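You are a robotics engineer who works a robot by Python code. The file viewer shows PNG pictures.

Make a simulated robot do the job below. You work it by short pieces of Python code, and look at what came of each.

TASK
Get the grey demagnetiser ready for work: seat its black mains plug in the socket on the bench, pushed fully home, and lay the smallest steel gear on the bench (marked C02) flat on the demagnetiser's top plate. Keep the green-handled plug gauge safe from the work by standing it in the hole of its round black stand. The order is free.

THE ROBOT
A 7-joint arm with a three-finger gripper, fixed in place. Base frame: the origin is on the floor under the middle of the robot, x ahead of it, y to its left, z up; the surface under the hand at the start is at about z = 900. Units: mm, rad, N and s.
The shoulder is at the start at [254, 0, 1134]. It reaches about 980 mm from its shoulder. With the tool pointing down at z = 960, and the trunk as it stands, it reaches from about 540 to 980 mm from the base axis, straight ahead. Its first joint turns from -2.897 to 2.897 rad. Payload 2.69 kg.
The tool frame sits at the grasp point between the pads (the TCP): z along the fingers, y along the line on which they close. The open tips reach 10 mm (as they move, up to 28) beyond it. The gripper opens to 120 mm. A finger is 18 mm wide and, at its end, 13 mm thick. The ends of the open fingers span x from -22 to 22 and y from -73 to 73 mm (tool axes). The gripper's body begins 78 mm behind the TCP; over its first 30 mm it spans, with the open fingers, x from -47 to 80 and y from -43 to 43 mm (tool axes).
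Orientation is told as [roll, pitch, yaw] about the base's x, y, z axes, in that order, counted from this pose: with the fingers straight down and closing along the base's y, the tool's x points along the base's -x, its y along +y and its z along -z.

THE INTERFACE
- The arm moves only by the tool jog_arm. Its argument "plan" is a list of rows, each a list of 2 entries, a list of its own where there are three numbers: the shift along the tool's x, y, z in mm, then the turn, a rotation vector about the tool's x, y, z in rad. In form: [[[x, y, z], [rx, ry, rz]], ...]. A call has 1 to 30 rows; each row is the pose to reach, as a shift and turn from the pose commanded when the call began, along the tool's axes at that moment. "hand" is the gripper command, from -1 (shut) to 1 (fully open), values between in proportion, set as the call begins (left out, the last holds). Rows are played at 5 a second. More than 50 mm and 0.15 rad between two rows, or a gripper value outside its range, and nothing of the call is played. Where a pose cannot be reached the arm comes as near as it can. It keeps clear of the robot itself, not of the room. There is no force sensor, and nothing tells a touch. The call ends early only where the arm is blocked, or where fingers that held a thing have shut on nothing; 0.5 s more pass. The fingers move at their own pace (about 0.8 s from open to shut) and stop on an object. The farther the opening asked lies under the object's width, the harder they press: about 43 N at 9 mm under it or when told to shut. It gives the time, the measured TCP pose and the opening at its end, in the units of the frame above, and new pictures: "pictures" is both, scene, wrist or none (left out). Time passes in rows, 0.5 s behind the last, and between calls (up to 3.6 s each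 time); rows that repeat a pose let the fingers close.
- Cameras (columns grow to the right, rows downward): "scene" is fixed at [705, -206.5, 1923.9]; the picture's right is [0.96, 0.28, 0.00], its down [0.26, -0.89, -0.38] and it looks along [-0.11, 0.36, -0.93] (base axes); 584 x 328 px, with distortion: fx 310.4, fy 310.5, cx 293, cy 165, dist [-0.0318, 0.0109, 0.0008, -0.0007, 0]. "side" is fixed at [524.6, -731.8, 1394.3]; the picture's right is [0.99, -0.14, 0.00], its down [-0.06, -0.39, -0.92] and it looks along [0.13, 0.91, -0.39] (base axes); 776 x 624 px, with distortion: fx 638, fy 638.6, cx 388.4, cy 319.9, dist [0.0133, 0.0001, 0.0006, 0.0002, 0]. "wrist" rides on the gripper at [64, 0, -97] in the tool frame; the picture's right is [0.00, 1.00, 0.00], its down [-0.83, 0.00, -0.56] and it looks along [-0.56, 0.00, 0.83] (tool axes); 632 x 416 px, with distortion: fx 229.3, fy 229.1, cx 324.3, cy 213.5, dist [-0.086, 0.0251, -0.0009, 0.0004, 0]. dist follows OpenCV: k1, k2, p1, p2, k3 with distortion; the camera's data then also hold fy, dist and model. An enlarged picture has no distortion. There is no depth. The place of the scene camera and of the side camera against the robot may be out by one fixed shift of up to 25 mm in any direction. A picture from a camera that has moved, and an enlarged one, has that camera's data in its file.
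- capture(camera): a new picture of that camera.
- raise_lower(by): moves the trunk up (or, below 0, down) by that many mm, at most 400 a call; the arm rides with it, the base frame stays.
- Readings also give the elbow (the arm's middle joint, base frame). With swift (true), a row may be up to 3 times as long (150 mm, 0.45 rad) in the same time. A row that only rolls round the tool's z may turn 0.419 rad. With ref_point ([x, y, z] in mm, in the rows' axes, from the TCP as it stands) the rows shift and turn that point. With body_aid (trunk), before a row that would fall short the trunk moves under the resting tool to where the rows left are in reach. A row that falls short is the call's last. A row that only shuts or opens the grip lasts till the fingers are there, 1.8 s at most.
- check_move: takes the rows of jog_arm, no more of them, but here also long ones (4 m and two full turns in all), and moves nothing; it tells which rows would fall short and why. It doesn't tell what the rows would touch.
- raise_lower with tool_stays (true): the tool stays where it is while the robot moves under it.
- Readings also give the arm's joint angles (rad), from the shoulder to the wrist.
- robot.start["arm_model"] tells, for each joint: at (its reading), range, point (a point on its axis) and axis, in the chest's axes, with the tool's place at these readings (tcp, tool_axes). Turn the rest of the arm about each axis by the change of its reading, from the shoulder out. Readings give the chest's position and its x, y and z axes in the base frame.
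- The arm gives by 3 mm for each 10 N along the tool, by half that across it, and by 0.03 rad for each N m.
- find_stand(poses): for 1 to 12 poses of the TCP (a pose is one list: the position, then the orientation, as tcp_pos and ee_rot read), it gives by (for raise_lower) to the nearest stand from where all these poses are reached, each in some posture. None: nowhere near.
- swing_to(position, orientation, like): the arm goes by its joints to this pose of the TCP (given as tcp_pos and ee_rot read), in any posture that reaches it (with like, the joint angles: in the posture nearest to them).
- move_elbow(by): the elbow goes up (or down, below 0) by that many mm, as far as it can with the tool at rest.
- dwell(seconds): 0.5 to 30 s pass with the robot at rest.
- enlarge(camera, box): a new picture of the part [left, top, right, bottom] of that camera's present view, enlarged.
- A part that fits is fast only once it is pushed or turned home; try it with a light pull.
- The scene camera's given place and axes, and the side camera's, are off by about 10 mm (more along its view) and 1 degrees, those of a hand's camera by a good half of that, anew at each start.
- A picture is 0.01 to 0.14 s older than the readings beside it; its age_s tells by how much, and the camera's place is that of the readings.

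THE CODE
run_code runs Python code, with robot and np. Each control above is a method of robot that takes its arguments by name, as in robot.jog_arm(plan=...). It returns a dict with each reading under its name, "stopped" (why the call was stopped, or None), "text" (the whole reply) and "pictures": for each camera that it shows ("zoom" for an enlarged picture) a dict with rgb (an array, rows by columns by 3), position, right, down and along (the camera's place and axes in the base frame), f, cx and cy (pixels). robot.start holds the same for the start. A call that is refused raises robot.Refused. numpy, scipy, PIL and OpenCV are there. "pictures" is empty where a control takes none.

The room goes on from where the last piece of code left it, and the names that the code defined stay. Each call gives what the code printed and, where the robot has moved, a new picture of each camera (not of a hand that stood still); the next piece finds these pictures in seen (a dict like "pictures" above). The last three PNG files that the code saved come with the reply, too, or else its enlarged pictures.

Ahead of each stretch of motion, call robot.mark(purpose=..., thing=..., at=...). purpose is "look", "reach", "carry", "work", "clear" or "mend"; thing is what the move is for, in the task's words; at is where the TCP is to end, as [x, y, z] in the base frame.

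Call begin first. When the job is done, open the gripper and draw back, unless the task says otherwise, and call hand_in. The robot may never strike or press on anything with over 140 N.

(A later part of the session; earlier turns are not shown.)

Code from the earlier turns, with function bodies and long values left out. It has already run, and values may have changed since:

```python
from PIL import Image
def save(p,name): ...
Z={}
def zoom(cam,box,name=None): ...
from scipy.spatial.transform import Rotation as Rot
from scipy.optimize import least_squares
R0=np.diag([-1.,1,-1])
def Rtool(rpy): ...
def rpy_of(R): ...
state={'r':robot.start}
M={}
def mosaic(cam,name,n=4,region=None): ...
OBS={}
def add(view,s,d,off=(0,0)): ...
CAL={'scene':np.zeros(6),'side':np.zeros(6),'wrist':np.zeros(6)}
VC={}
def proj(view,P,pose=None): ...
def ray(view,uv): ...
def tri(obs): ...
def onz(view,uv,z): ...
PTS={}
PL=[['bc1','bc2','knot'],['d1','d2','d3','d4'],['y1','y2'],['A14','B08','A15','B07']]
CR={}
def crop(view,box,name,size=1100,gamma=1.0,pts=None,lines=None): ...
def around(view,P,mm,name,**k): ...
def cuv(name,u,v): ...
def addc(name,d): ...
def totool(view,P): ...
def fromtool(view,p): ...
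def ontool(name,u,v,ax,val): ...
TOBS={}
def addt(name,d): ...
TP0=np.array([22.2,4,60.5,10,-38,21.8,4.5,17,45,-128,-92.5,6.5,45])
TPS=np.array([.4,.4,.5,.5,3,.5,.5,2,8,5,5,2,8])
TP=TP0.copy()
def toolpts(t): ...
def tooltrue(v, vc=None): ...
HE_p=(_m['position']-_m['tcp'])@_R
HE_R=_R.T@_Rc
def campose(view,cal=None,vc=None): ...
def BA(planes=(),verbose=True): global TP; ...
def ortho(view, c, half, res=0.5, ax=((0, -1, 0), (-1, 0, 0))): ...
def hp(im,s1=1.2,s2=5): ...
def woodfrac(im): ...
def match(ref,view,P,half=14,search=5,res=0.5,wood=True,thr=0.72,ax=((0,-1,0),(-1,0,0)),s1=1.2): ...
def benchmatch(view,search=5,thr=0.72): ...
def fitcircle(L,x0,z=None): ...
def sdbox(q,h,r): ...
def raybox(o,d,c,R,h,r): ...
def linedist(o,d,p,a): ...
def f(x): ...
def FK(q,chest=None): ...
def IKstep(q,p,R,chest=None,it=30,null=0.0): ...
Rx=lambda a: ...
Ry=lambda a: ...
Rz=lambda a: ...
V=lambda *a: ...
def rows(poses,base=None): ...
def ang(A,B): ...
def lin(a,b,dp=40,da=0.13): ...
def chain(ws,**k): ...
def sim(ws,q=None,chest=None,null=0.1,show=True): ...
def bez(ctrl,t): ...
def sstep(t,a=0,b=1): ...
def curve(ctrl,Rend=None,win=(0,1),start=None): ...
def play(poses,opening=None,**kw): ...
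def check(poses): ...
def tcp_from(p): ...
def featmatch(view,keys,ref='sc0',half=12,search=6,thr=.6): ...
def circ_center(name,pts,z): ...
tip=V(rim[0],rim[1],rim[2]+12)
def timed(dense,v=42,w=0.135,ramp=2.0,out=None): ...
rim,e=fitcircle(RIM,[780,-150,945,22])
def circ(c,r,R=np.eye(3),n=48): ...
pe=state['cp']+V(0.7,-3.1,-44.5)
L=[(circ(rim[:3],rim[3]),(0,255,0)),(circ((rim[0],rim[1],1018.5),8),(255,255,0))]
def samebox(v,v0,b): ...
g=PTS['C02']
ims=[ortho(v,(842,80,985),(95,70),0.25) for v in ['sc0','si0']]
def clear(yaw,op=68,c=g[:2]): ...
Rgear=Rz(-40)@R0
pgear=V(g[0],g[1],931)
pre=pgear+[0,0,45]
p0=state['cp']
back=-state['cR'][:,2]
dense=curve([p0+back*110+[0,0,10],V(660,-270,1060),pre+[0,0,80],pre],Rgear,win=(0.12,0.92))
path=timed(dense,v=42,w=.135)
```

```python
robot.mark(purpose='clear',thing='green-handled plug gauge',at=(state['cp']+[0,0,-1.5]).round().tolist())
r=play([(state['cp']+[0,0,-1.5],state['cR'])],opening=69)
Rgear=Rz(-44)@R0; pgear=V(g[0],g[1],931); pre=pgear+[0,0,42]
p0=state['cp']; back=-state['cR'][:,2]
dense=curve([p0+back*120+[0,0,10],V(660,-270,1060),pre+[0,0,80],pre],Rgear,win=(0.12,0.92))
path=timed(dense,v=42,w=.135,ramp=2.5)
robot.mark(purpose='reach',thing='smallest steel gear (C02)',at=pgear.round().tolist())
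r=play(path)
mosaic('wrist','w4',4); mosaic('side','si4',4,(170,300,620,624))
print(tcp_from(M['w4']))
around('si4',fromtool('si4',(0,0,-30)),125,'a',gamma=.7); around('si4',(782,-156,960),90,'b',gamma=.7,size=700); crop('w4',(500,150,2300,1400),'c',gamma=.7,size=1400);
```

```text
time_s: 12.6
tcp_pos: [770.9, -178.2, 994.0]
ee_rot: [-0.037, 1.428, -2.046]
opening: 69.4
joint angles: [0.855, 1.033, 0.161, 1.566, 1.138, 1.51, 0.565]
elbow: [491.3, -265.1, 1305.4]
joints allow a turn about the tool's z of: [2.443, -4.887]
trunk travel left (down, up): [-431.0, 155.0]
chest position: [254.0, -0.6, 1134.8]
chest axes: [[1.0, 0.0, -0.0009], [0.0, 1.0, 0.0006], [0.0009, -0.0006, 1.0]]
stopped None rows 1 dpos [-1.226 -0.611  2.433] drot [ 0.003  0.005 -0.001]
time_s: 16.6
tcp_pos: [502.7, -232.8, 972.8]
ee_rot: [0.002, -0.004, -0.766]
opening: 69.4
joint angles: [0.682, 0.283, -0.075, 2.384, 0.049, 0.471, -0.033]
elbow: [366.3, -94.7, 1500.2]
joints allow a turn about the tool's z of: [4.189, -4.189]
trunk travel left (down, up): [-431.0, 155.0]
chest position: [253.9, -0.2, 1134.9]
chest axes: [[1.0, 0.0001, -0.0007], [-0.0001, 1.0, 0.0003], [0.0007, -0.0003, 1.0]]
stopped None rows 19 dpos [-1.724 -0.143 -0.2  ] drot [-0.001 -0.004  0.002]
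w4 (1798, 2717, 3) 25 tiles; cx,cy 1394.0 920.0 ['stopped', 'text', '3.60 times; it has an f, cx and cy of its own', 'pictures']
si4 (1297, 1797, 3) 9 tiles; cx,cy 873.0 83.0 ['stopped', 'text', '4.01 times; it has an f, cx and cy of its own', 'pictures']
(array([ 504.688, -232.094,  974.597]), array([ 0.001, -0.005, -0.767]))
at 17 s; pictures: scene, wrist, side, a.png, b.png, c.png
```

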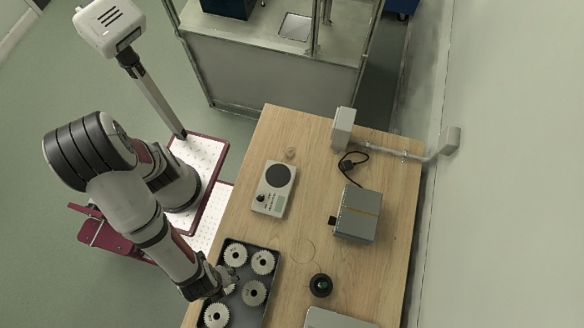

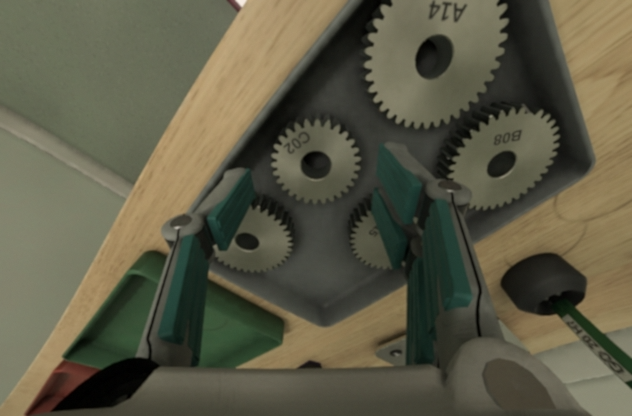

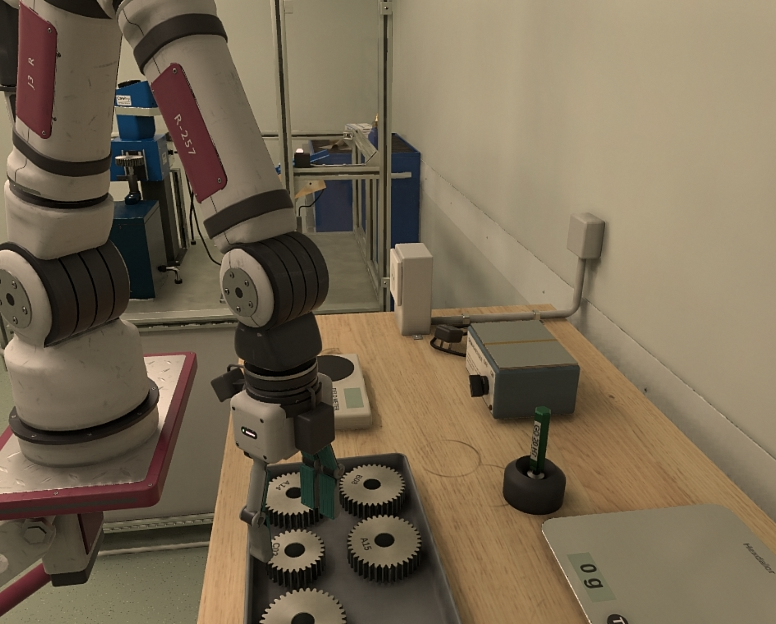

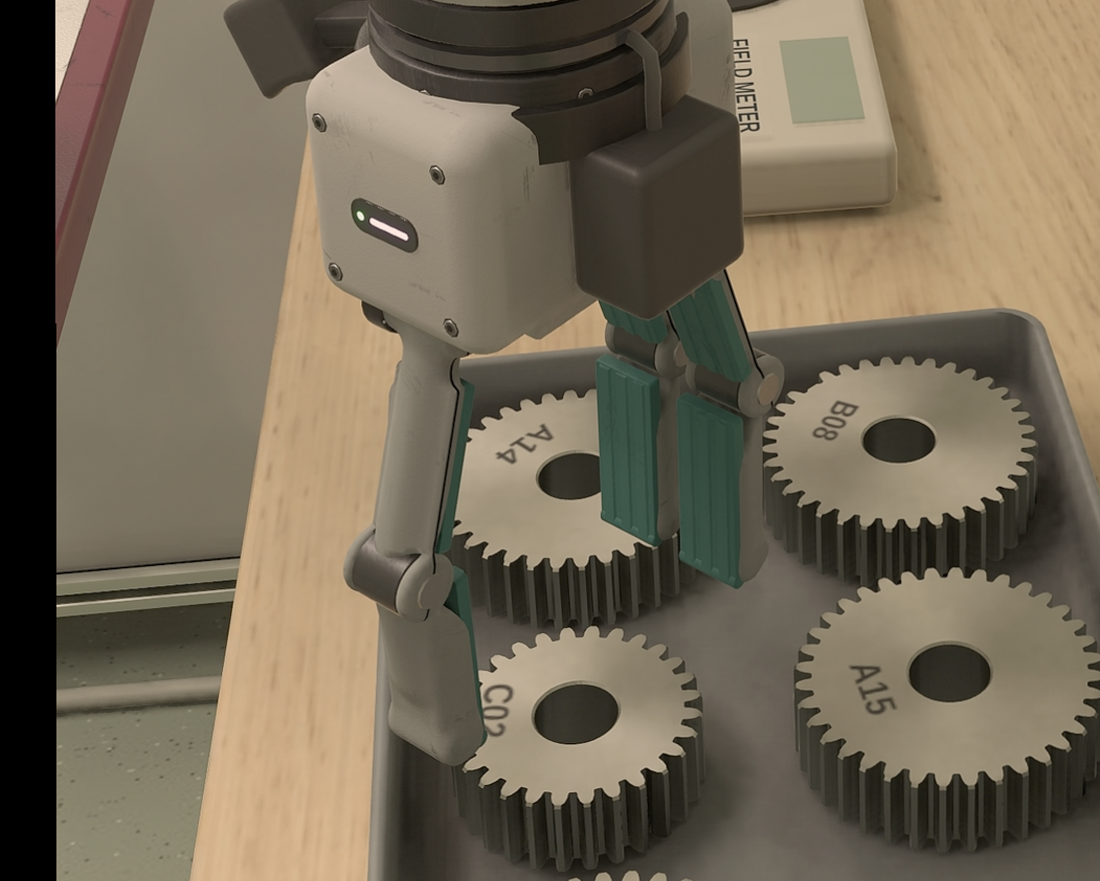

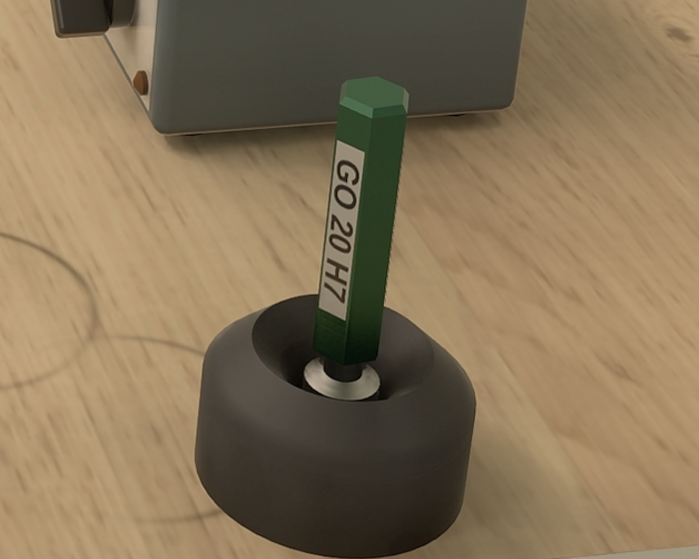

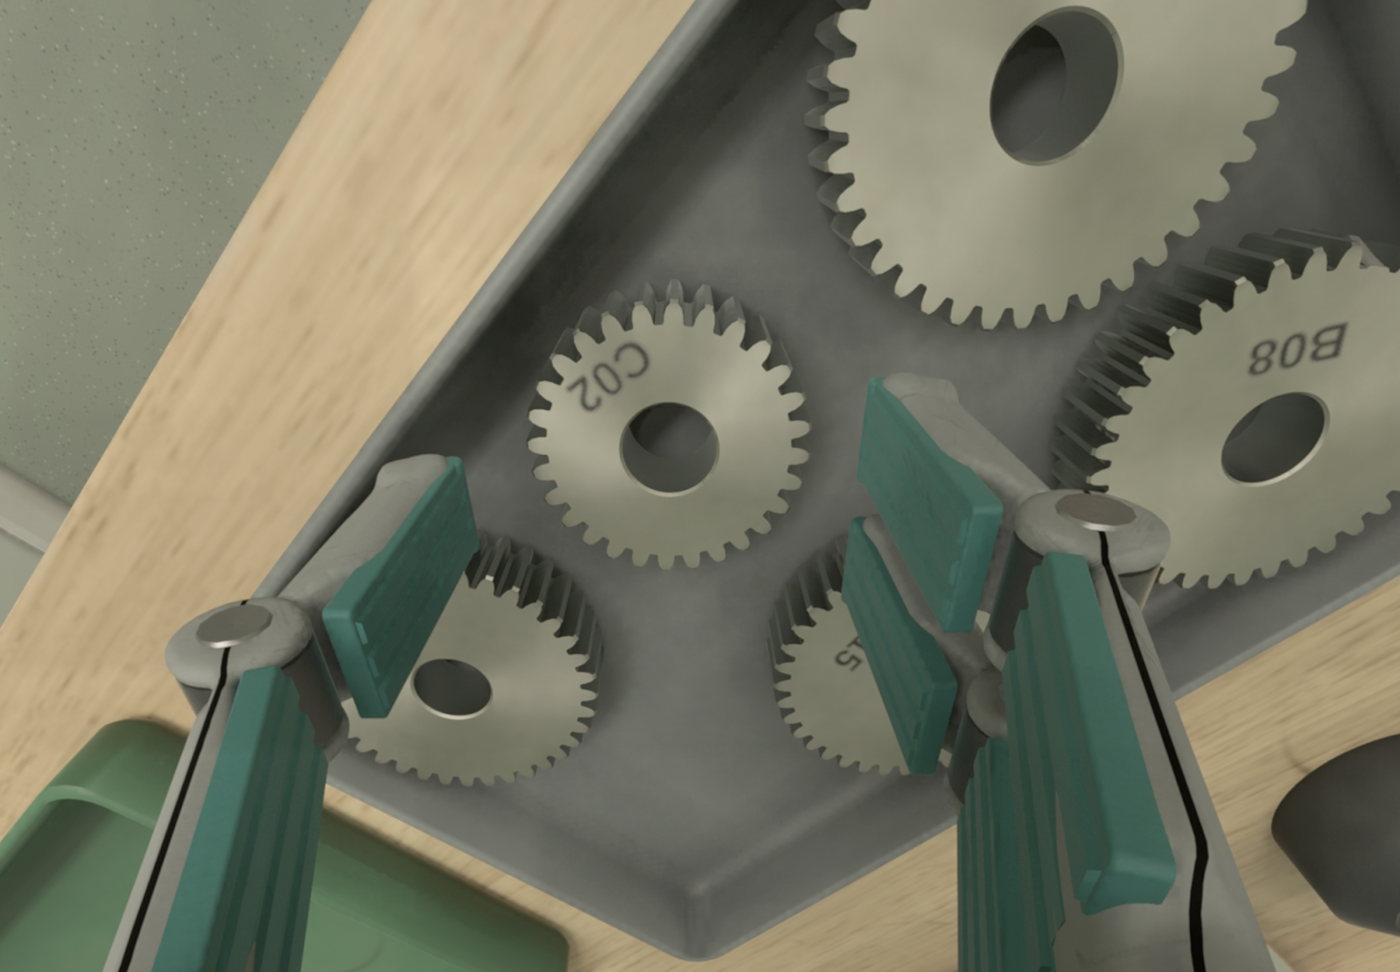

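```python
def fixview(n):
    m=M['w'+str(n)]
    if 'tcp_r' not in m: m['tcp_r']=m['tcp'].copy(); m['rot_r']=m['rot'].copy(); m['tcp_c'],m['rot_c']=tcp_from(m)
    R=Rot.from_matrix([Rtool(m['rot_r']),Rtool(m['rot_c'])]).mean().as_matrix(); p=(m['tcp_r']+m['tcp_c'])/2
    for v in M:
        if v.lstrip('wsci')==str(n): M[v]['tcp']=p; M[v]['rot']=rpy_of(R)
    m['position']=p+R@HE_p; m['right'],m['down'],m['along']=(R@HE_R).T
for n in range(5): fixview(n); m=M[f'w{n}']; print(n,'cam-reading, tool axes',(m['tcp_c']-m['tcp_r'])@Rtool(m['rot']))
addt('a',dict(s1=(319,123),s2=(436.5,175),s3=(334.5,272),s4=(450,328),led=(360.5,215.5)))
for k,pts in dict(C02=[(620,450),(668,402),(719,448),(670,497),(634,416),(705,483)],A14=[(989,105),(1075,5),(1124,62),(1038,166),(1020,33),(1095,133)],B08=[(1221,460),(1300,391),(1330,418),(1252,487),(1255,408),(1300,466)],B07=[(411,684),(447,659),(493,693),(458,720)]).items():
    u,rr,e=circ_center('c',pts,923.2); print(k,rr,e); OBS[k]['w4']=u
benchmatch('w4',search=6,thr=.7)
import inspect
def BA(planes=(),verbose=True):
    global TP
    keys=[k for k in OBS if len(OBS[k])>1]; ki={k:i for i,k in enumerate(keys)}
    views=sorted({v for k in keys for v in OBS[k]}|{v for k in TOBS for v in TOBS[k]}); wv=[v for v in views if M[v]['cam']=='wrist']
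    P0=np.array([PTS[k] if k in PTS else tri(OBS[k])[0] for k in keys])
    idx={v:[ki[k] for k in keys if v in OBS[k]] for v in views}; uv={v:np.array([OBS[keys[i]][v] for i in idx[v]]) for v in views}
    tk={v:[k for k in TOBS if v in TOBS[k]] for v in views}; tuv={v:np.array([TOBS[k][v] for k in tk[v]]) for v in views}
    n1=21+6*len(wv); nc=n1+len(TP)
    x0=np.r_[CAL['scene'],CAL['side'],CAL['wrist'],np.zeros(3),np.concatenate([VC.get(v,np.zeros(6)) for v in wv]),TP,P0.ravel()]
    def un(x): return dict(scene=x[:6],side=x[6:12],wrist=x[12:18]),x[18:21],{v:x[21+6*i:27+6*i] for i,v in enumerate(wv)},x[n1:nc],x[nc:].reshape(-1,3)
    rob=lambda e: e*np.sqrt(2/(np.sqrt(1+e*e/4)+1))
    pli=[[ki[k] for k in pl if k in ki] for pl in planes]
    pli[0]=pli[0]+[ki[k] for k in keys if k.startswith('_b')]
    def res(x):
        cal,sh,vc,tp,P=un(x); r=[]; T=toolpts(tp)
        for v in views:
            cp=campose(v,cal,vc)
            if idx[v]: r.append(rob((proj(v,P[idx[v]],cp)-uv[v]).ravel()/0.8))
            if tk[v]:
                p,R=tooltrue(v,vc); Q=p+np.array([T[k] for k in tk[v]])@R.T
                r.append(rob((proj(v,Q,cp)-tuv[v]).ravel()/(3 if M[v]['cam']=='wrist' else 1)))
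        for c in('scene','side'): r+=[(cal[c][:3]-sh)/8,cal[c][3:]/0.012]
        r+=[cal['wrist'][:3]/4,cal['wrist'][3:]/0.01,sh/12,(tp-TP0)/TPS]
        for v in wv: r+=[vc[v][:3]/0.8,vc[v][3:]/0.002]
        for pl in pli:
            z=P[pl,2]; r.append((z-z.mean())/0.2)
        return np.concatenate(r)
    sc=np.r_[np.tile([1,1,1,.001,.001,.001],3),1,1,1,np.tile([1,1,1,.001,.001,.001],len(wv)),np.ones(len(TP)+P0.size)]
    s=least_squares(res,x0,x_scale=sc,max_nfev=20)
    cal,sh,vc,TP,P=un(s.x); CAL.update(cal); VC.update(vc)
    cov=np.linalg.inv(s.jac.T@s.jac); sd=np.sqrt(np.diag(cov))
    for k in keys: PTS[k]=P[ki[k]]
    state['zb']=P[pli[0],2].mean()
    print('cost',round(s.cost,1),'n',len(s.fun)-len(s.x),'bench',state['zb'].round(2),'TP',TP.round(1))
    for i,c in enumerate(cal): print(c,cal[c][:3].round(1),(cal[c][3:]*1000).round(1),'sd',sd[6*i:6*i+3].round(1),(sd[6*i+3:6*i+6]*1000).round(1))
    for v in views:
        if idx[v]: print(v,len(idx[v]),'rms',np.sqrt(np.mean((proj(v,P[idx[v]])-uv[v])**2)).round(2), *(((vc[v]*[1,1,1,1e3,1e3,1e3]).round(1),'true-reading',(tooltrue(v)[0]-M[v]['tcp_r']).round(1)) if v in vc else ()))
    for k in keys:
        e={v:np.linalg.norm(proj(v,P[ki[k]])-OBS[k][v]).round(1).item() for v in OBS[k]}
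        if k.startswith('_'):
            if max(e.values())>3: del OBS[k][max(e,key=e.get)]
        elif verbose is True or (verbose and k in verbose): print(k,P[ki[k]].round(2),sd[nc+3*ki[k]:nc+3*ki[k]+3].round(1),e)
BA(PL,verbose=['C02','y2','foot'])
pt,Rt=tooltrue('w4'); print(pt,'gear in tool',(PTS['C02']-pt)@Rt)
def totool(view,P): p,R=tooltrue(view); return (np.asarray(P)-p)@R
for a,b in [((601,519),(869,380)),((657,546),(858,478)),((680,560),(850,520)),((738,588),(841,597))]:
    P,e=tri({'si4':cuv('a',*a),'w4':cuv('c',*b)}); print(totool('w4',P),e)
print('gear bottom',[onz('si4',cuv('a',*p),z) for p,z in [((586,804),923),((583,869),903)]])
```

```text
0 cam-reading, tool axes [ 0. -0.  0.]
1 cam-reading, tool axes [-0.818  0.442 -1.305]
2 cam-reading, tool axes [ 0.615  1.521 -2.175]
3 cam-reading, tool axes [ 0.763  1.653 -1.679]
4 cam-reading, tool axes [-0.95   1.889 -1.791]
C02 10.598392422459165 0.10294498063074364
A14 10.630195738530565 0.221354695479679
B08 10.583089044406007 0.33820045265600207
B07 10.65584706276803 0.06696650186431263
w4 4 matches; shift [0.939 1.48  0.   ] [0.468 0.522 0.   ]
cost 74.0 n 486 bench 900.57 TP [  22.2    3.9   61.4   10.3  -37.5   21.9    4.3   17.    41.9 -127.6  -91.6    6.4   42.4]
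scene [ 4.8  6.6 -6.8] [ 6.1 -0.2  7.7] sd [1.  1.2 1.9] [1.1 1.  1.2]
side [-1.2 -3.7 -9.9] [-0.8  2.9 -4.3] sd [0.9 1.3 0.9] [0.4 1.1 0.6]
wrist [6.1 2.8 4.6] [-9.6  3.3 20.2] sd [0.2 0.3 0.4] [0.9 1.  1. ]
sc0 84 rms 0.32
si0 73 rms 0.33
w0 67 rms 0.34 [ 0.4  0.2  0.2  0.8 -0.5 -0.6] true-reading [0.4 0.2 0.2]
w1 31 rms 0.22 [ 0.3 -1.2  0.2 -0.  -0.4  0.3] true-reading [ 0.6 -0.9  0.9]
w2 36 rms 0.15 [-0.5  1.   0.2 -0.6  0.   1.8] true-reading [-0.2 -0.2  0.7]
w4 8 rms 0.4 [-0.2 -0.  -0.5 -0.8 -0.3 -1.6] true-reading [0.8 0.3 0.4]
C02 [ 504.69 -232.39  923.72] [0.5 0.5 0.7] {'sc0': 0.4, 'si0': 0.2, 'w0': 1.0, 'w4': 0.2}
y2 [897.09  80.61 985.23] [0.8 0.8 0.6] {'sc0': 0.8, 'si0': 0.7, 'w0': 1.5, 'w2': 1.1}
foot [728.9  296.35 903.87] [0.8 1.2 0.8] {'sc0': 0.1, 'si0': 0.3, 'w2': 0.2}
[ 503.542 -232.474  973.176] gear in tool [-0.513  0.809 49.462]
[21.607 34.921 24.983] [0.097 0.097]
[ 3.749 35.456 25.24 ] [0.307 0.307]
[-4.508 34.767 24.933] [0.173 0.173]
[-22.229  35.261  25.252] [0.452 0.452]
gear bottom [array([ 506.548, -260.643,  923.   ]), array([ 504.855, -260.094,  903.   ])]
at 17 s; pictures: none, as the robot has not moved
```

```python
pgear=V(505.0,-232.3,933)
robot.mark(purpose='reach',thing='smallest steel gear (C02)',at=pgear.round().tolist())
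r=play(timed(curve([pgear+[0,0,20],pgear]),v=18,ramp=1.5))
if r['stopped'] is None and np.linalg.norm(np.array(r['tcp_pos'])-pgear)<3:
    r=play([(state['cp'],state['cR'])],opening=0)
p=zoom('wrist',[200,110,440,290],'a'); print(tcp_from(p)); p=zoom('side',[220,480,370,610],'b')
```

```text
time_s: 17.8
tcp_pos: [504.8, -231.4, 933.2]
ee_rot: [0.0, 0.0, -0.767]
opening: 69.4
joint angles: [0.691, 0.389, -0.063, 2.402, 0.07, 0.351, -0.047]
elbow: [393.8, -121.2, 1482.9]
joints allow a turn about the tool's z of: [4.189, -4.189]
trunk travel left (down, up): [-431.0, 155.0]
chest position: [253.9, -0.2, 1134.9]
chest axes: [[1.0, 0.0, -0.0007], [0.0, 1.0, 0.0003], [0.0007, -0.0003, 1.0]]
stopped None rows 5 dpos [-0.2  0.9  0.2] drot [-0.     0.     0.001]
time_s: 18.9
tcp_pos: [504.1, -232.5, 932.5]
ee_rot: [-0.002, 0.0, -0.767]
opening: 59.4
joint angles: [0.688, 0.389, -0.066, 2.4, 0.066, 0.354, -0.044]
elbow: [393.8, -121.3, 1485.4]
joints allow a turn about the tool's z of: [4.189, -4.189]
trunk travel left (down, up): [-431.0, 155.0]
chest position: [253.9, -0.3, 1134.9]
chest axes: [[1.0, 0.0, -0.0007], [0.0, 1.0, 0.0003], [0.0007, -0.0003, 1.0]]
stopped None rows 1 dpos [-0.9 -0.2 -0.5] drot [-0.001  0.001  0.001]
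(array([ 506.218, -231.395,  935.606]), array([-0.003, -0.003, -0.768]))
at 19 s; pictures: scene, wrist, side, a.png, b.png
```

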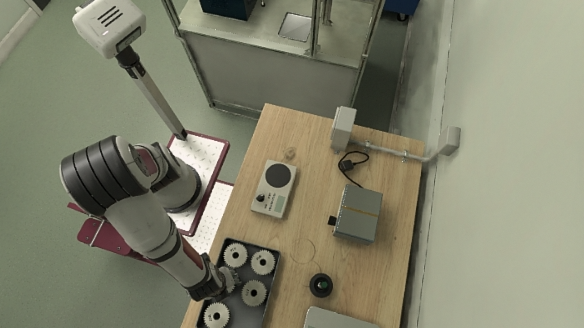

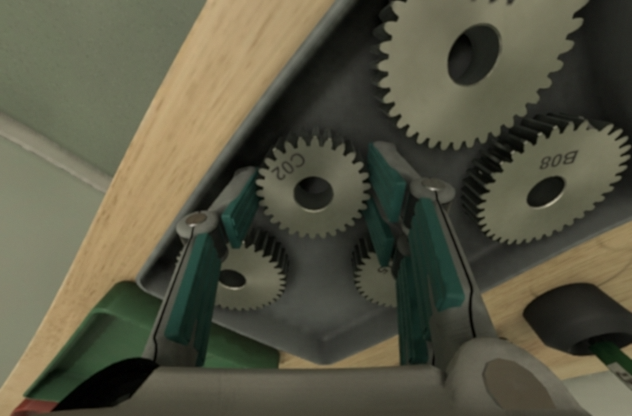

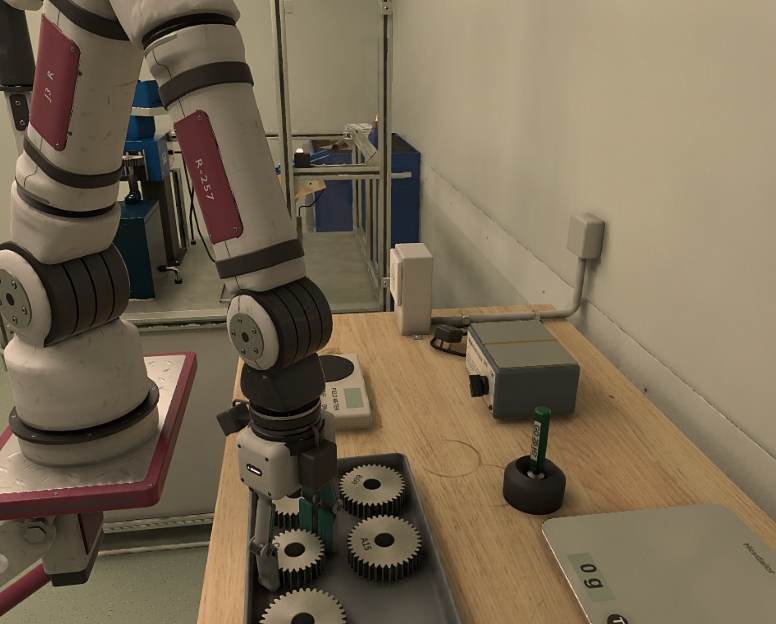

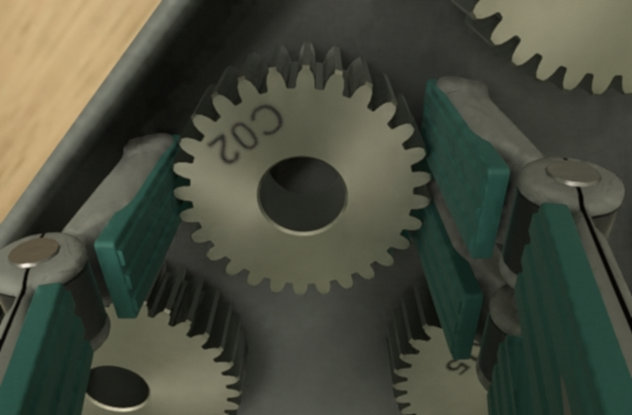

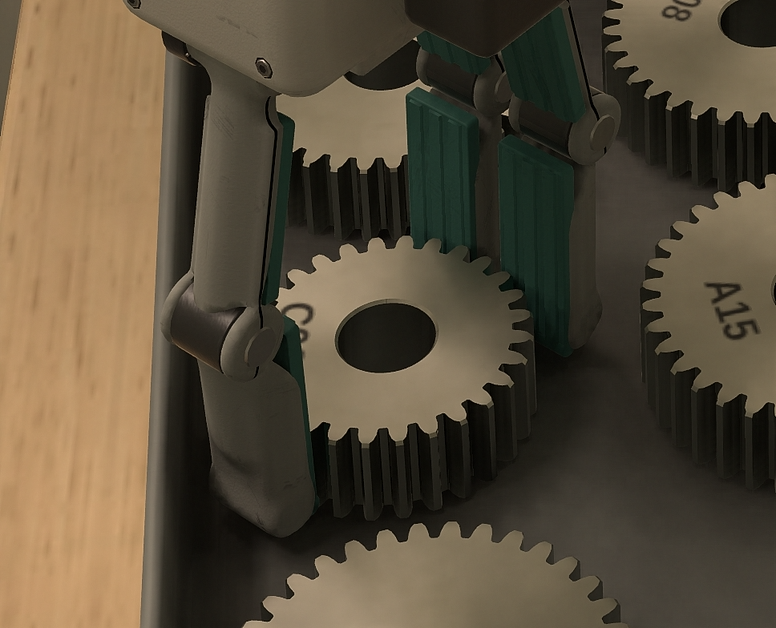

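```python
Rd=Rz(5)@R0; pd=V(841.5,80,1015.5); pre=pd+[0,0,10]
p0=state['cp']
dense=curve([p0+[0,0,100],p0+[0,0,150],V(660,-40,1075),pre+[0,0,70],pre+[0,0,40],pre],Rd,win=(0.12,0.9))
path=timed(dense,v=42,w=.135,ramp=3,out=4); print(len(path)); check(path)
print(np.array([p for p,R in path]).round(0).tolist())
robot.mark(purpose='carry',thing='smallest steel gear (C02)',at=pd.round().tolist())
r=play(path)
mosaic('wrist','w5',4); mosaic('side','si5',4,(370,170,640,440)); fixview(5)
print(M['w5']['tcp_c'])
around('si5',fromtool('si5',(0,0,-45)),125,'a',gamma=.7); crop('w5',(0,0,2717,1798),'c',gamma=.7,size=1400);
```

```text
17
every row is in reach
[[505.0, -232.0, 940.0], [505.0, -232.0, 961.0], [510.0, -227.0, 995.0], [527.0, -208.0, 1027.0], [552.0, -180.0, 1046.0], [580.0, -152.0, 1058.0], [609.0, -122.0, 1065.0], [639.0, -93.0, 1071.0], [669.0, -65.0, 1074.0], [700.0, -37.0, 1076.0], [731.0, -9.0, 1076.0], [763.0, 18.0, 1075.0], [795.0, 45.0, 1071.0], [826.0, 68.0, 1061.0], [841.0, 79.0, 1040.0], [841.0, 80.0, 1027.0], [842.0, 80.0, 1026.0]]
time_s: 20.5
tcp_pos: [558.4, -172.2, 1051.7]
ee_rot: [-0.004, 0.001, -0.647]
opening: 0.3
joint angles: [0.49, 0.126, -0.017, 2.276, 0.0, 0.74, 0.138]
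elbow: [329.5, -41.5, 1520.3]
joints allow a turn about the tool's z of: [2.967, -3.142]
trunk travel left (down, up): [-432.0, 154.0]
chest position: [253.8, -0.1, 1134.9]
chest axes: [[1.0, -0.0001, -0.0007], [0.0001, 1.0, 0.0001], [0.0007, -0.0001, 1.0]]
stopped in row 6: the held thing left the tool; the commanded pose is now the measured one
stopped stopped in row 6: the held thing left the tool; the commanded pose is now the measured one rows 17 dpos [-283.1 -252.2   26.2] drot [-0.004  0.002 -0.734]
w5 (1798, 2717, 3) 25 tiles; cx,cy 1394.0 920.0 ['stopped', 'text', '3.60 times; it has an f, cx and cy of its own', 'pictures']
si5 (1083, 1078, 3) 4 tiles; cx,cy 74.0 602.0 ['stopped', 'text', '4.01 times; it has an f, cx and cy of its own', 'pictures']
[ 560.42  -171.018 1052.586]
at 20 s; pictures: scene, wrist, side, a.png, c.png
```

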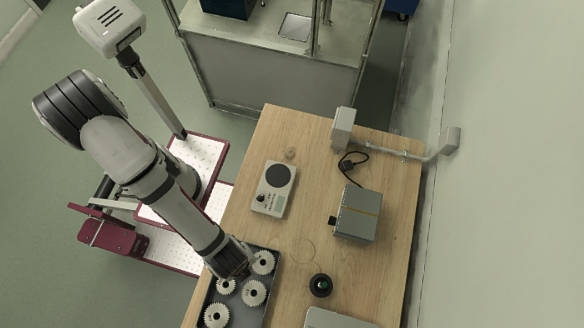

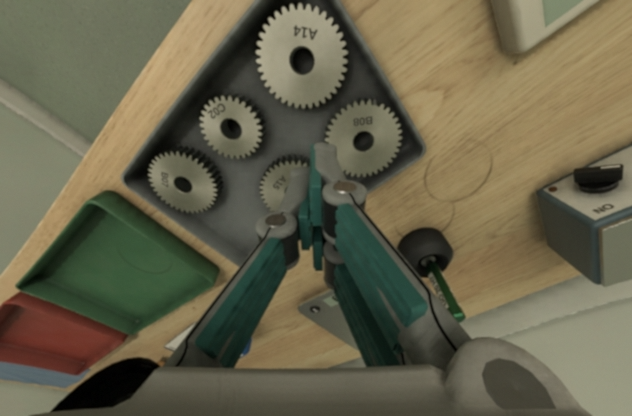

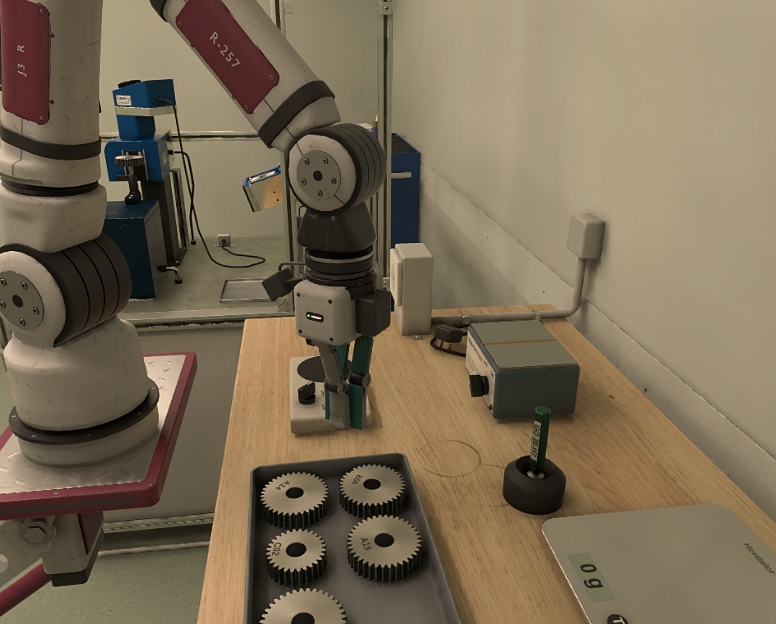

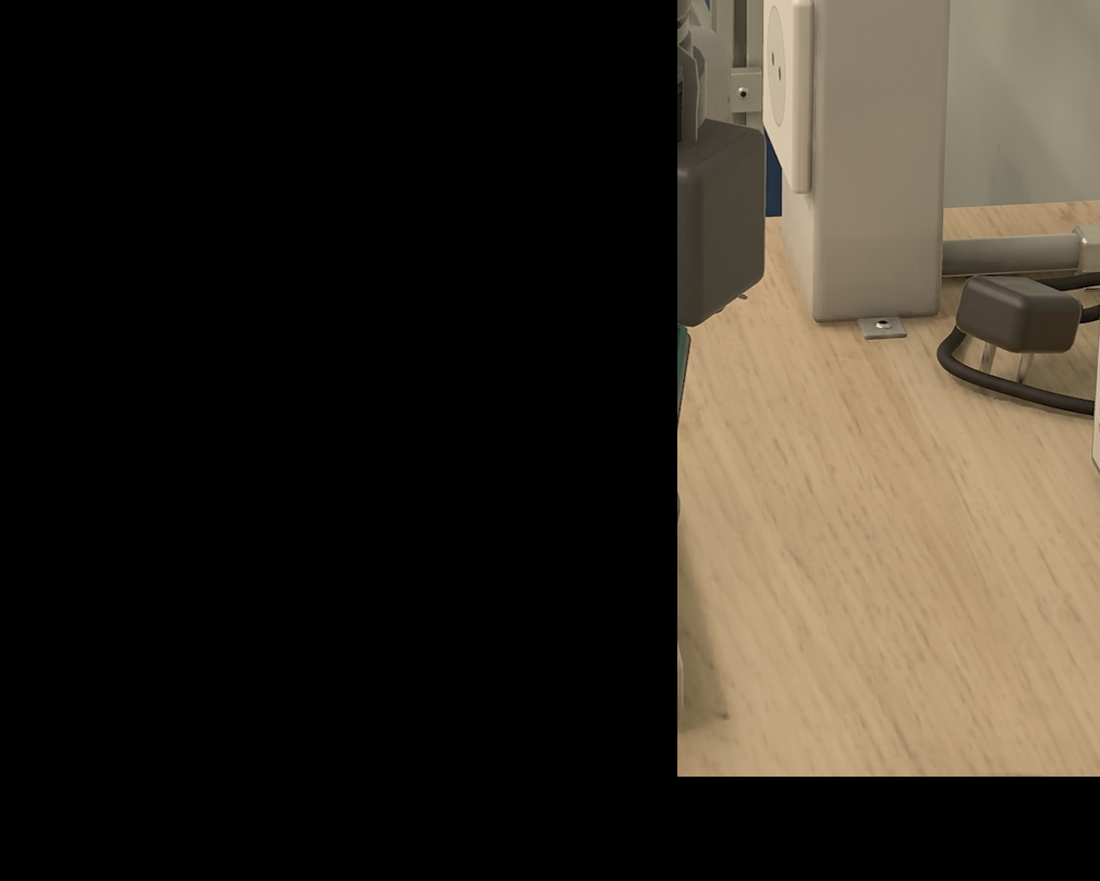

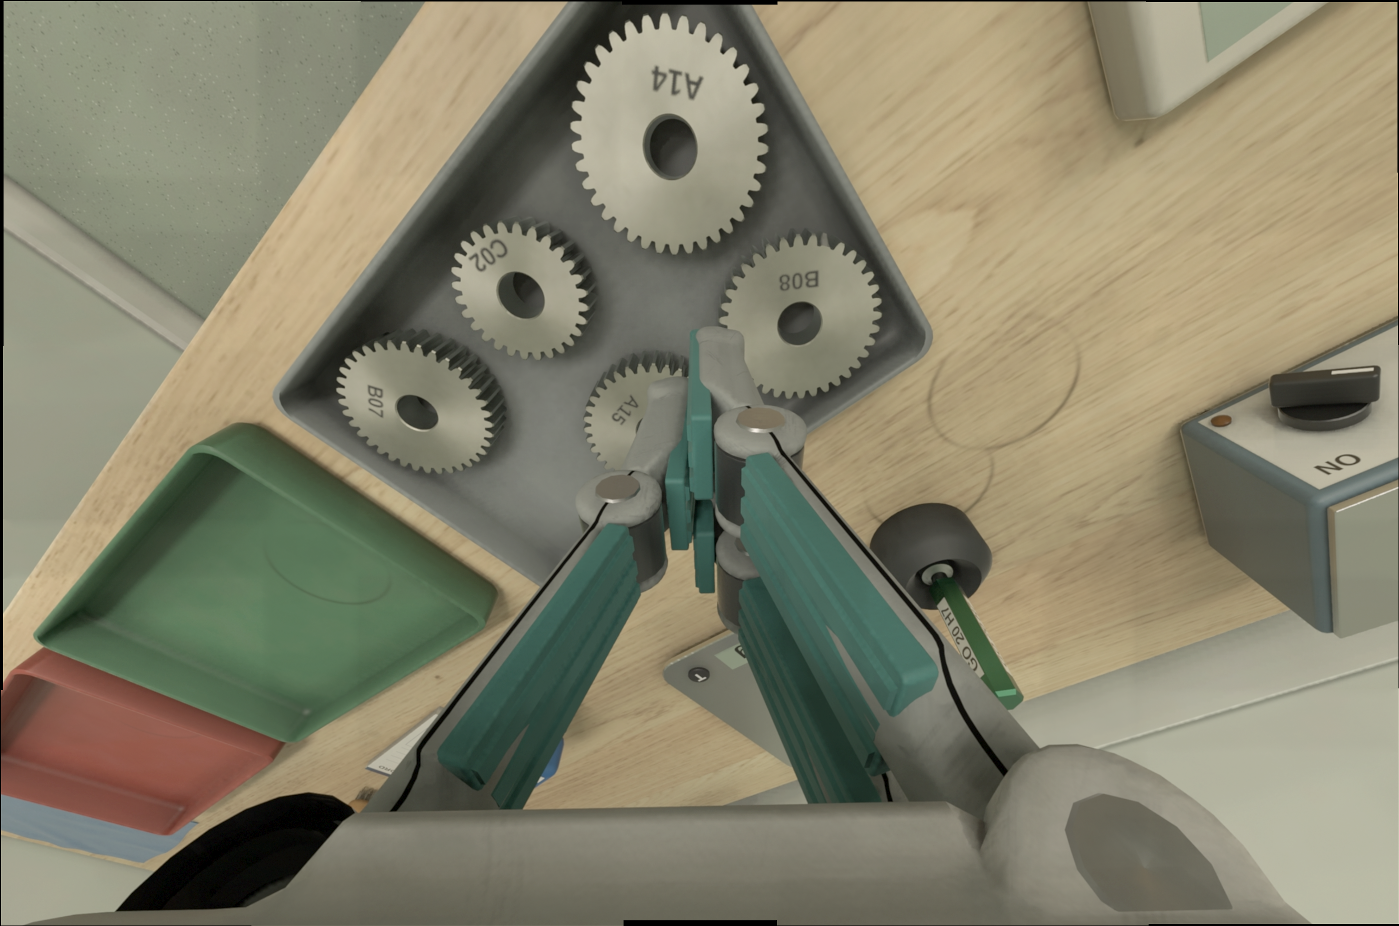

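```python
state['cp']=M['w5']['tcp_r'].copy(); state['cR']=Rtool(M['w5']['rot_r'])
gripW,gripS=Z['a'],Z['b']
def reg(name,p,cam,tcp,rot): M[name]=dict(cam=cam,rgb=np.asarray(p['rgb']).astype(np.uint8),f=p['f'],cx=p['cx'],cy=p['cy'],position=np.array(p['position']),right=np.array(p['right']),down=np.array(p['down']),along=np.array(p['along']),tcp=np.array(tcp),rot=np.array(rot))
reg('w100',gripW,'wrist',[504.1,-232.5,932.5],[-0.002,0,-0.767]); reg('si100',gripS,'side',[504.1,-232.5,932.5],[-0.002,0,-0.767]); fixview(100)
mosaic('side','si5',4,(230,250,450,624)); fixview(5)
A=ortho('si0',(545,-200,923.5),(130,105),0.25); B=ortho('si5',(545,-200,923.5),(130,105),0.25)
ga_,gb_=A.mean(2),B.mean(2); gb_*=ga_.mean()/gb_.mean()
Image.fromarray(np.clip(128+3*(gb_-ga_),0,255).astype(np.uint8)).save('a.png')
crop('w100',(0,0,632,415),'b',gamma=.6,size=1400); crop('si100',(100,0,700,600),'c',gamma=.55,size=1200);
```

```text
si5 (1496, 880, 3) 6 tiles; cx,cy 634.0 282.0 ['stopped', 'text', '4.01 times; it has an f, cx and cy of its own', 'pictures']
at 20 s; pictures: a.png, b.png, c.png
```

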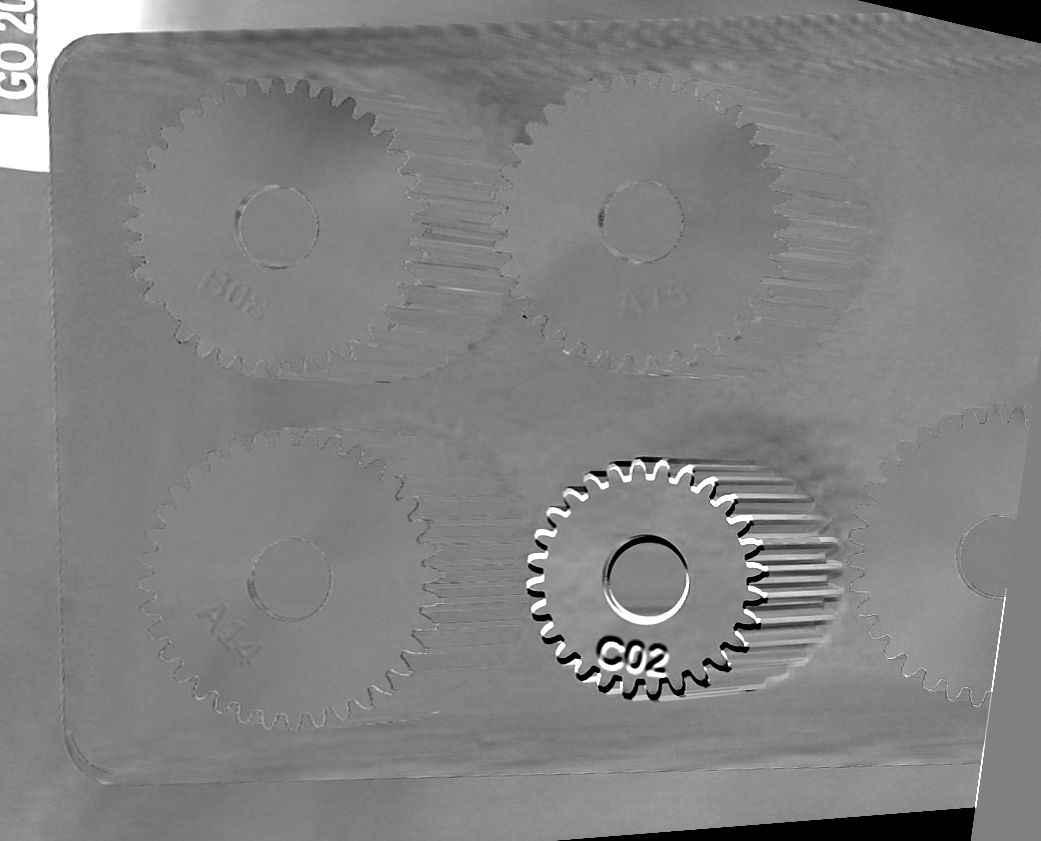

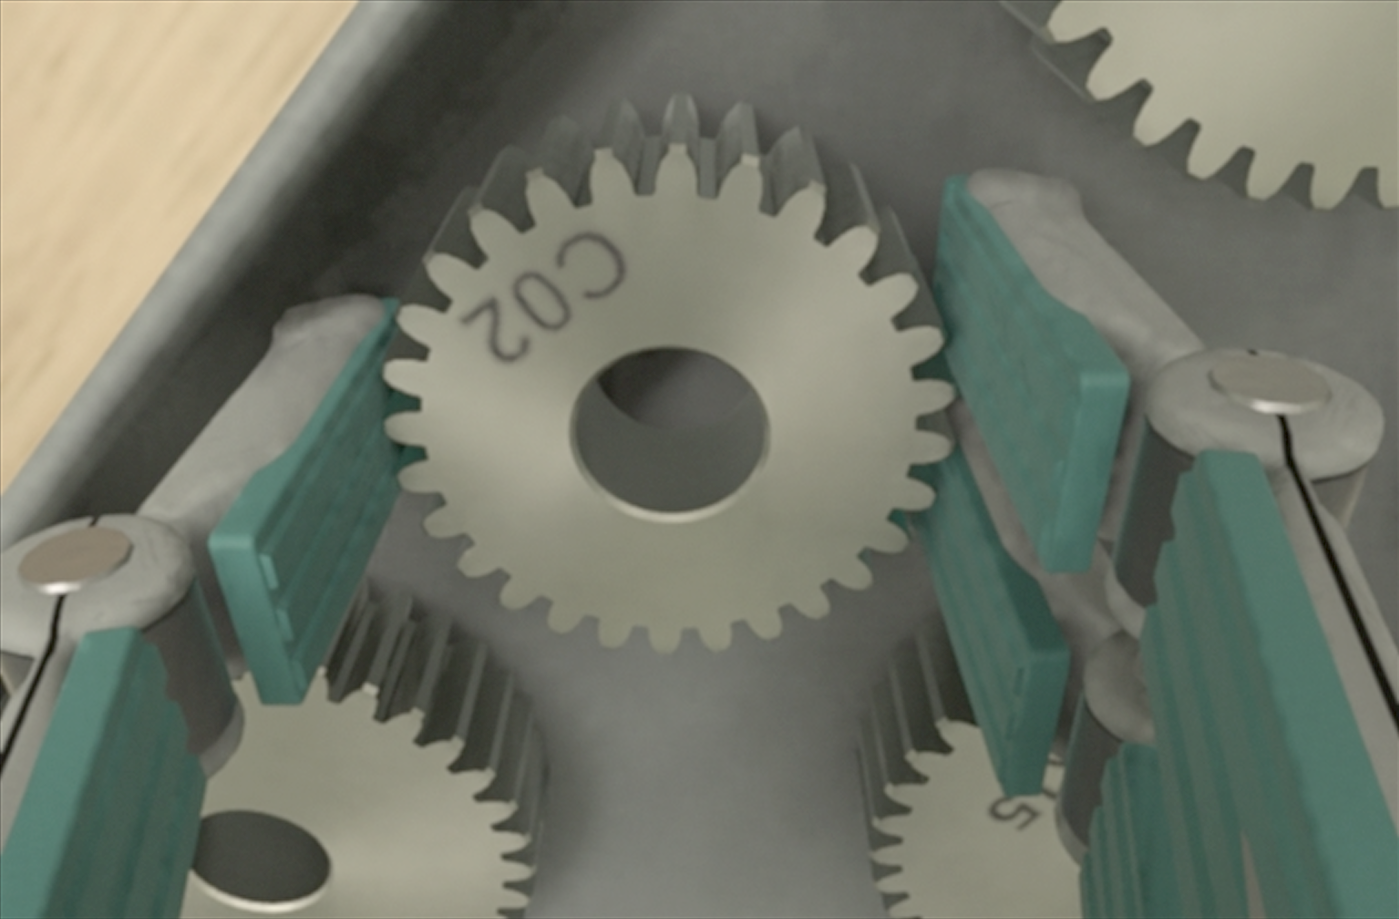

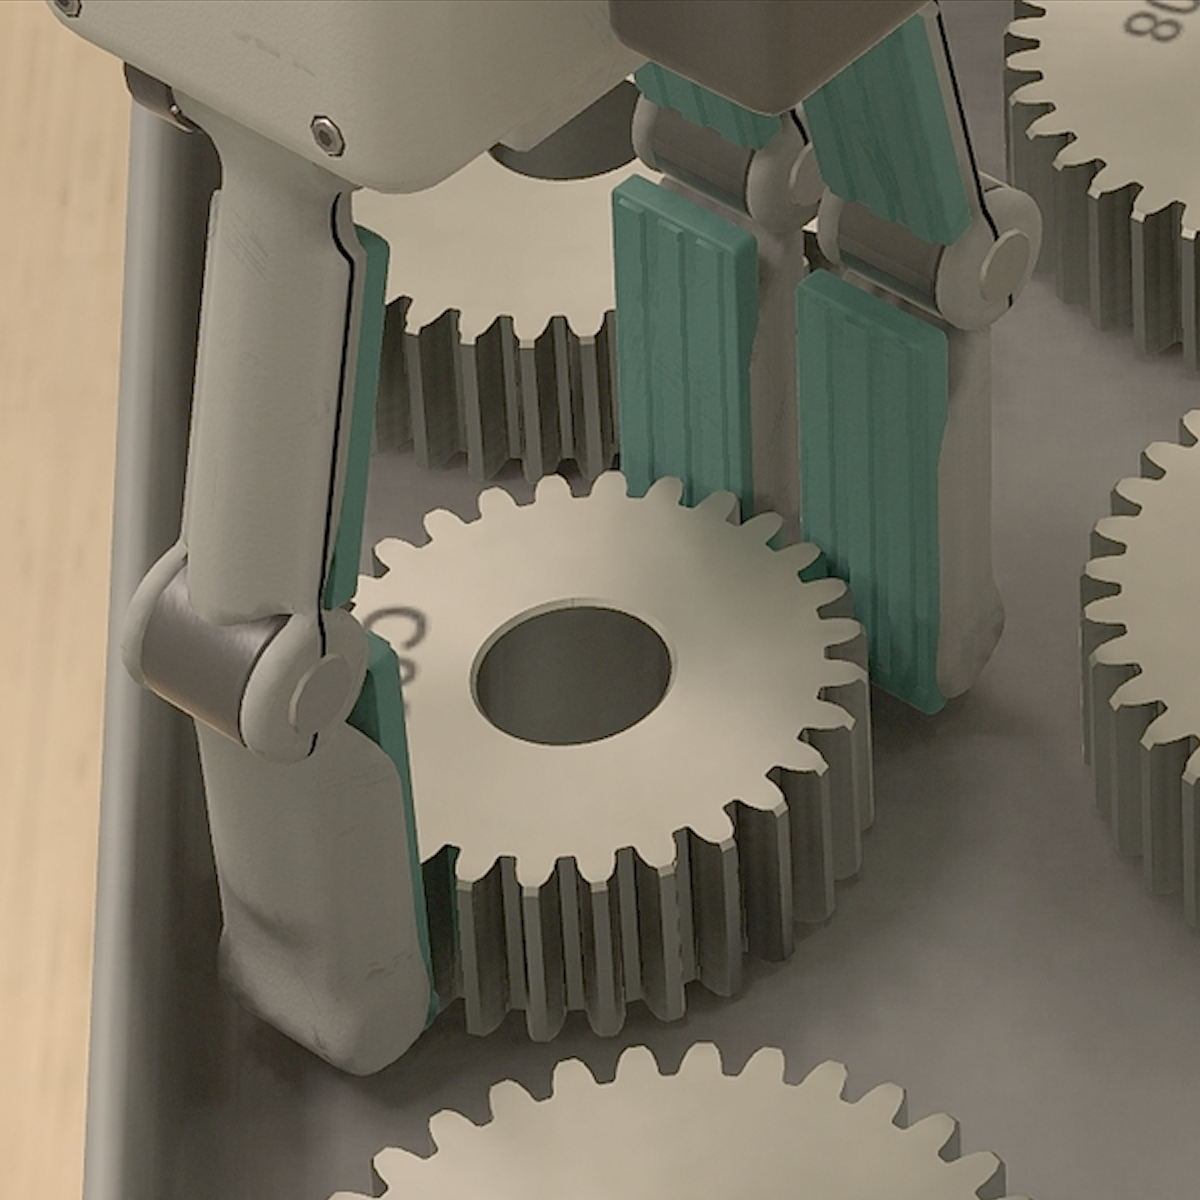

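```python
for n,a,b in [('bRp',(1086,378),(614,192)),('bRp2',(1042,572),(737,252)),('bRm2',(1031,657),(798,288)),('bRm',(1006,795),(925,350)),('tRm',(892,517),(930,714))]:
    P,e=tri({'w100':cuv('b',*a),'si100':cuv('c',*b)}); print(n,totool('w100',P),P,e)
print('tRp',ontool('b',947,180,0,22.2),'tLp',ontool('b',398,299,0,9.1),'bLp',ontool('b',252,542,0,8.8))
def holec(name,pts,z): view=CR[name][0]; L=[(view,cuv(name,*p)) for p in pts]; c=np.mean([onz(v,uv,z) for v,uv in L],0); return fitcircle(L,[*c,10],z)
print('at grip',holec('c',[(469,680),(575,597),(679,660),(562,746),(500,622),(650,716)],923.72))
for v in ['si100','si5']: print(v,match('si0',v,PTS['C02'],half=14,search=4,res=.25,wood=False,thr=.3))
benchmatch('w5',search=6,thr=.7); featmatch('w5',['A14','B08','B07'],half=24,search=4,thr=.4)
around('si5',fromtool('si5',(0,0,-60)),110,'a',gamma=.7);
```

```text
bRp [ 21.954  31.033 -20.445] [ 510.91  -194.312  954.387] [0.182 0.182]
bRp2 [  4.666  30.797 -20.634] [ 523.19  -206.481  954.604] [0.229 0.229]
bRm2 [ -4.1    30.877 -20.493] [ 529.555 -212.51   954.478] [0.142 0.142]
bRm [-21.011  31.14  -20.468] [ 541.911 -224.059  954.48 ] [0.02 0.02]
tRm [-21.41   27.952  25.796] [ 539.961 -226.765  908.225] [1.135 1.135]
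tRp [22.2   29.315 24.695] tLp [  9.1   -30.555  26.764] bLp [  8.8   -31.363 -20.396]
at grip (array([ 504.56 , -231.171,  923.783,   10.719]), np.float64(0.21364023751053196))
si100 (array([386.741, 337.36 ]), 0.9670237898826599, array([-0.112,  0.43 ,  0.   ]))
si5 (array([ 265.973, 1197.784]), 0.9924633502960205, array([ 1.32 ,  0.262, -0.   ]))
w5 17 matches; shift [-0.517 -0.706  0.   ] [0.071 0.243 0.   ]
A14 0.82 [-0.377 -0.884  0.   ]
B08 0.77 [-0.82  -0.774  0.   ]
B07 0.75 [-0.417 -0.911  0.   ]
at 20 s; pictures: a.png
```

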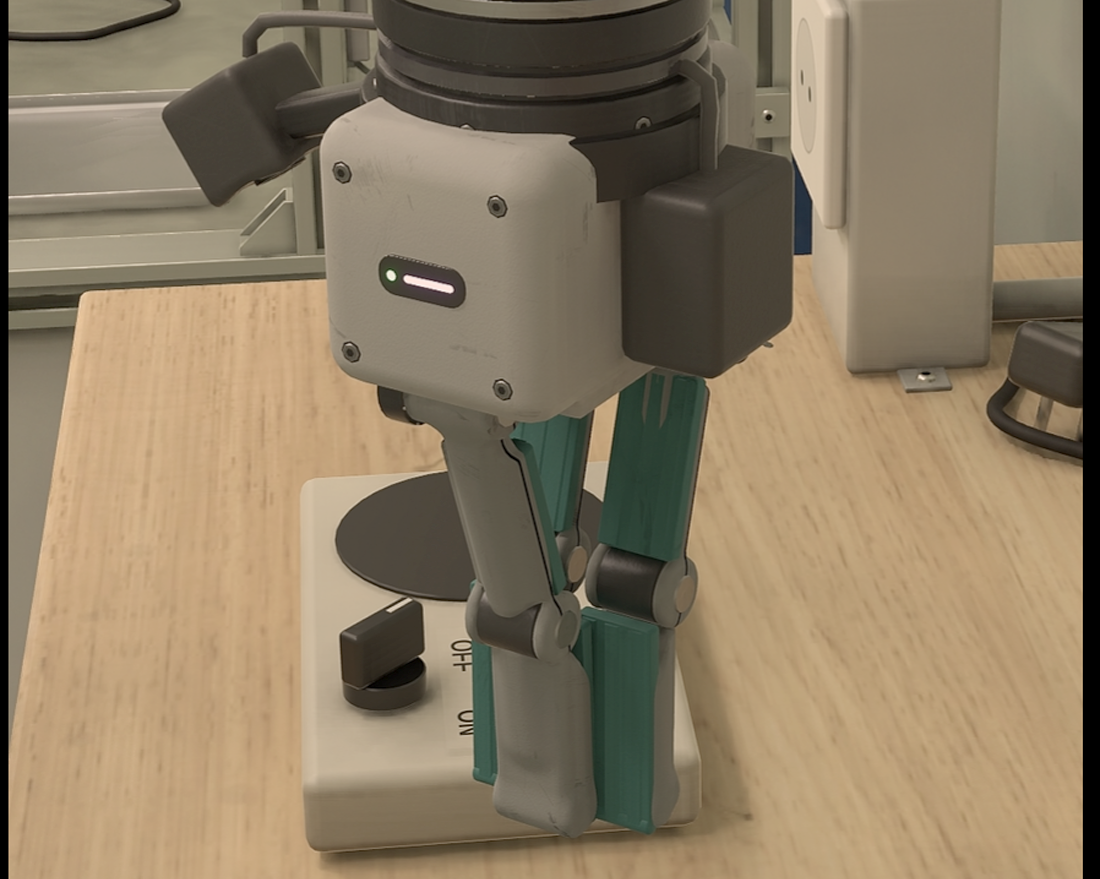

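```python
addt('a',dict(s1=(342,172),s2=(497.5,206),s3=(351,352),s4=(502.5,390),led=(391,275)))
def play(poses,opening=None,**kw):
    assert len(poses)<=30,len(poses)
    if opening is not None: kw['hand']=float(np.clip(opening/60-1,-1,1))
    r=robot.jog_arm(plan=rows(poses),**kw); state['r']=r
    state['cp'],state['cR']=np.array(poses[-1][0],float),poses[-1][1]
    print({k:r[k] for k in ('time_s','tcp_pos','ee_rot','opening','joint angles')}); print('stopped',r['stopped'],'rows',len(poses),'dpos',np.array(r['tcp_pos'])-state['cp'],'drot',Rot.from_matrix(Rtool(r['ee_rot'])@state['cR'].T).as_rotvec())
    if r['stopped'] or 'short' in r['text']: print(r['text'])
    if r['stopped']: state['cp']=np.array(r['tcp_pos']); state['cR']=Rtool(r['ee_rot'])
    return r
pgear=V(506.0,-232.1,931); pre=pgear+[0,0,32]
robot.mark(purpose='mend',thing='smallest steel gear (C02)',at=pgear.round().tolist())
path=timed(curve([pre+[5,5,70],pre+[0,0,30],pre],Rgear),v=32,ramp=2,out=3.5)
r=play(path,opening=69)
p=zoom('wrist',[200,110,440,290],'a'); reg('w6',p,'wrist',r['tcp_pos'],r['ee_rot']); fixview(6)
m=match('w4','w6',PTS['C02'],half=16,search=5,res=.25,wood=False,thr=.3); print(m, 'gear in tool',totool('w6',PTS['C02']+m[2]))
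```

```text
{'time_s': 22.1, 'tcp_pos': [507.5, -230.2, 961.1], 'ee_rot': [0.004, 0.007, -0.772], 'opening': 68.9, 'joint angles': [0.651, 0.319, -0.098, 2.379, 0.077, 0.452, -0.044]}
stopped None rows 7 dpos [ 1.5  1.9 -1.9] drot [ 0.008  0.002 -0.004]
(array([296.32 , 149.812]), 0.9498559236526489, array([ 1.47 ,  0.626, -0.   ])) gear in tool [-0.613 -2.365 38.278]
at 22 s; pictures: scene, wrist, side, a.png
```

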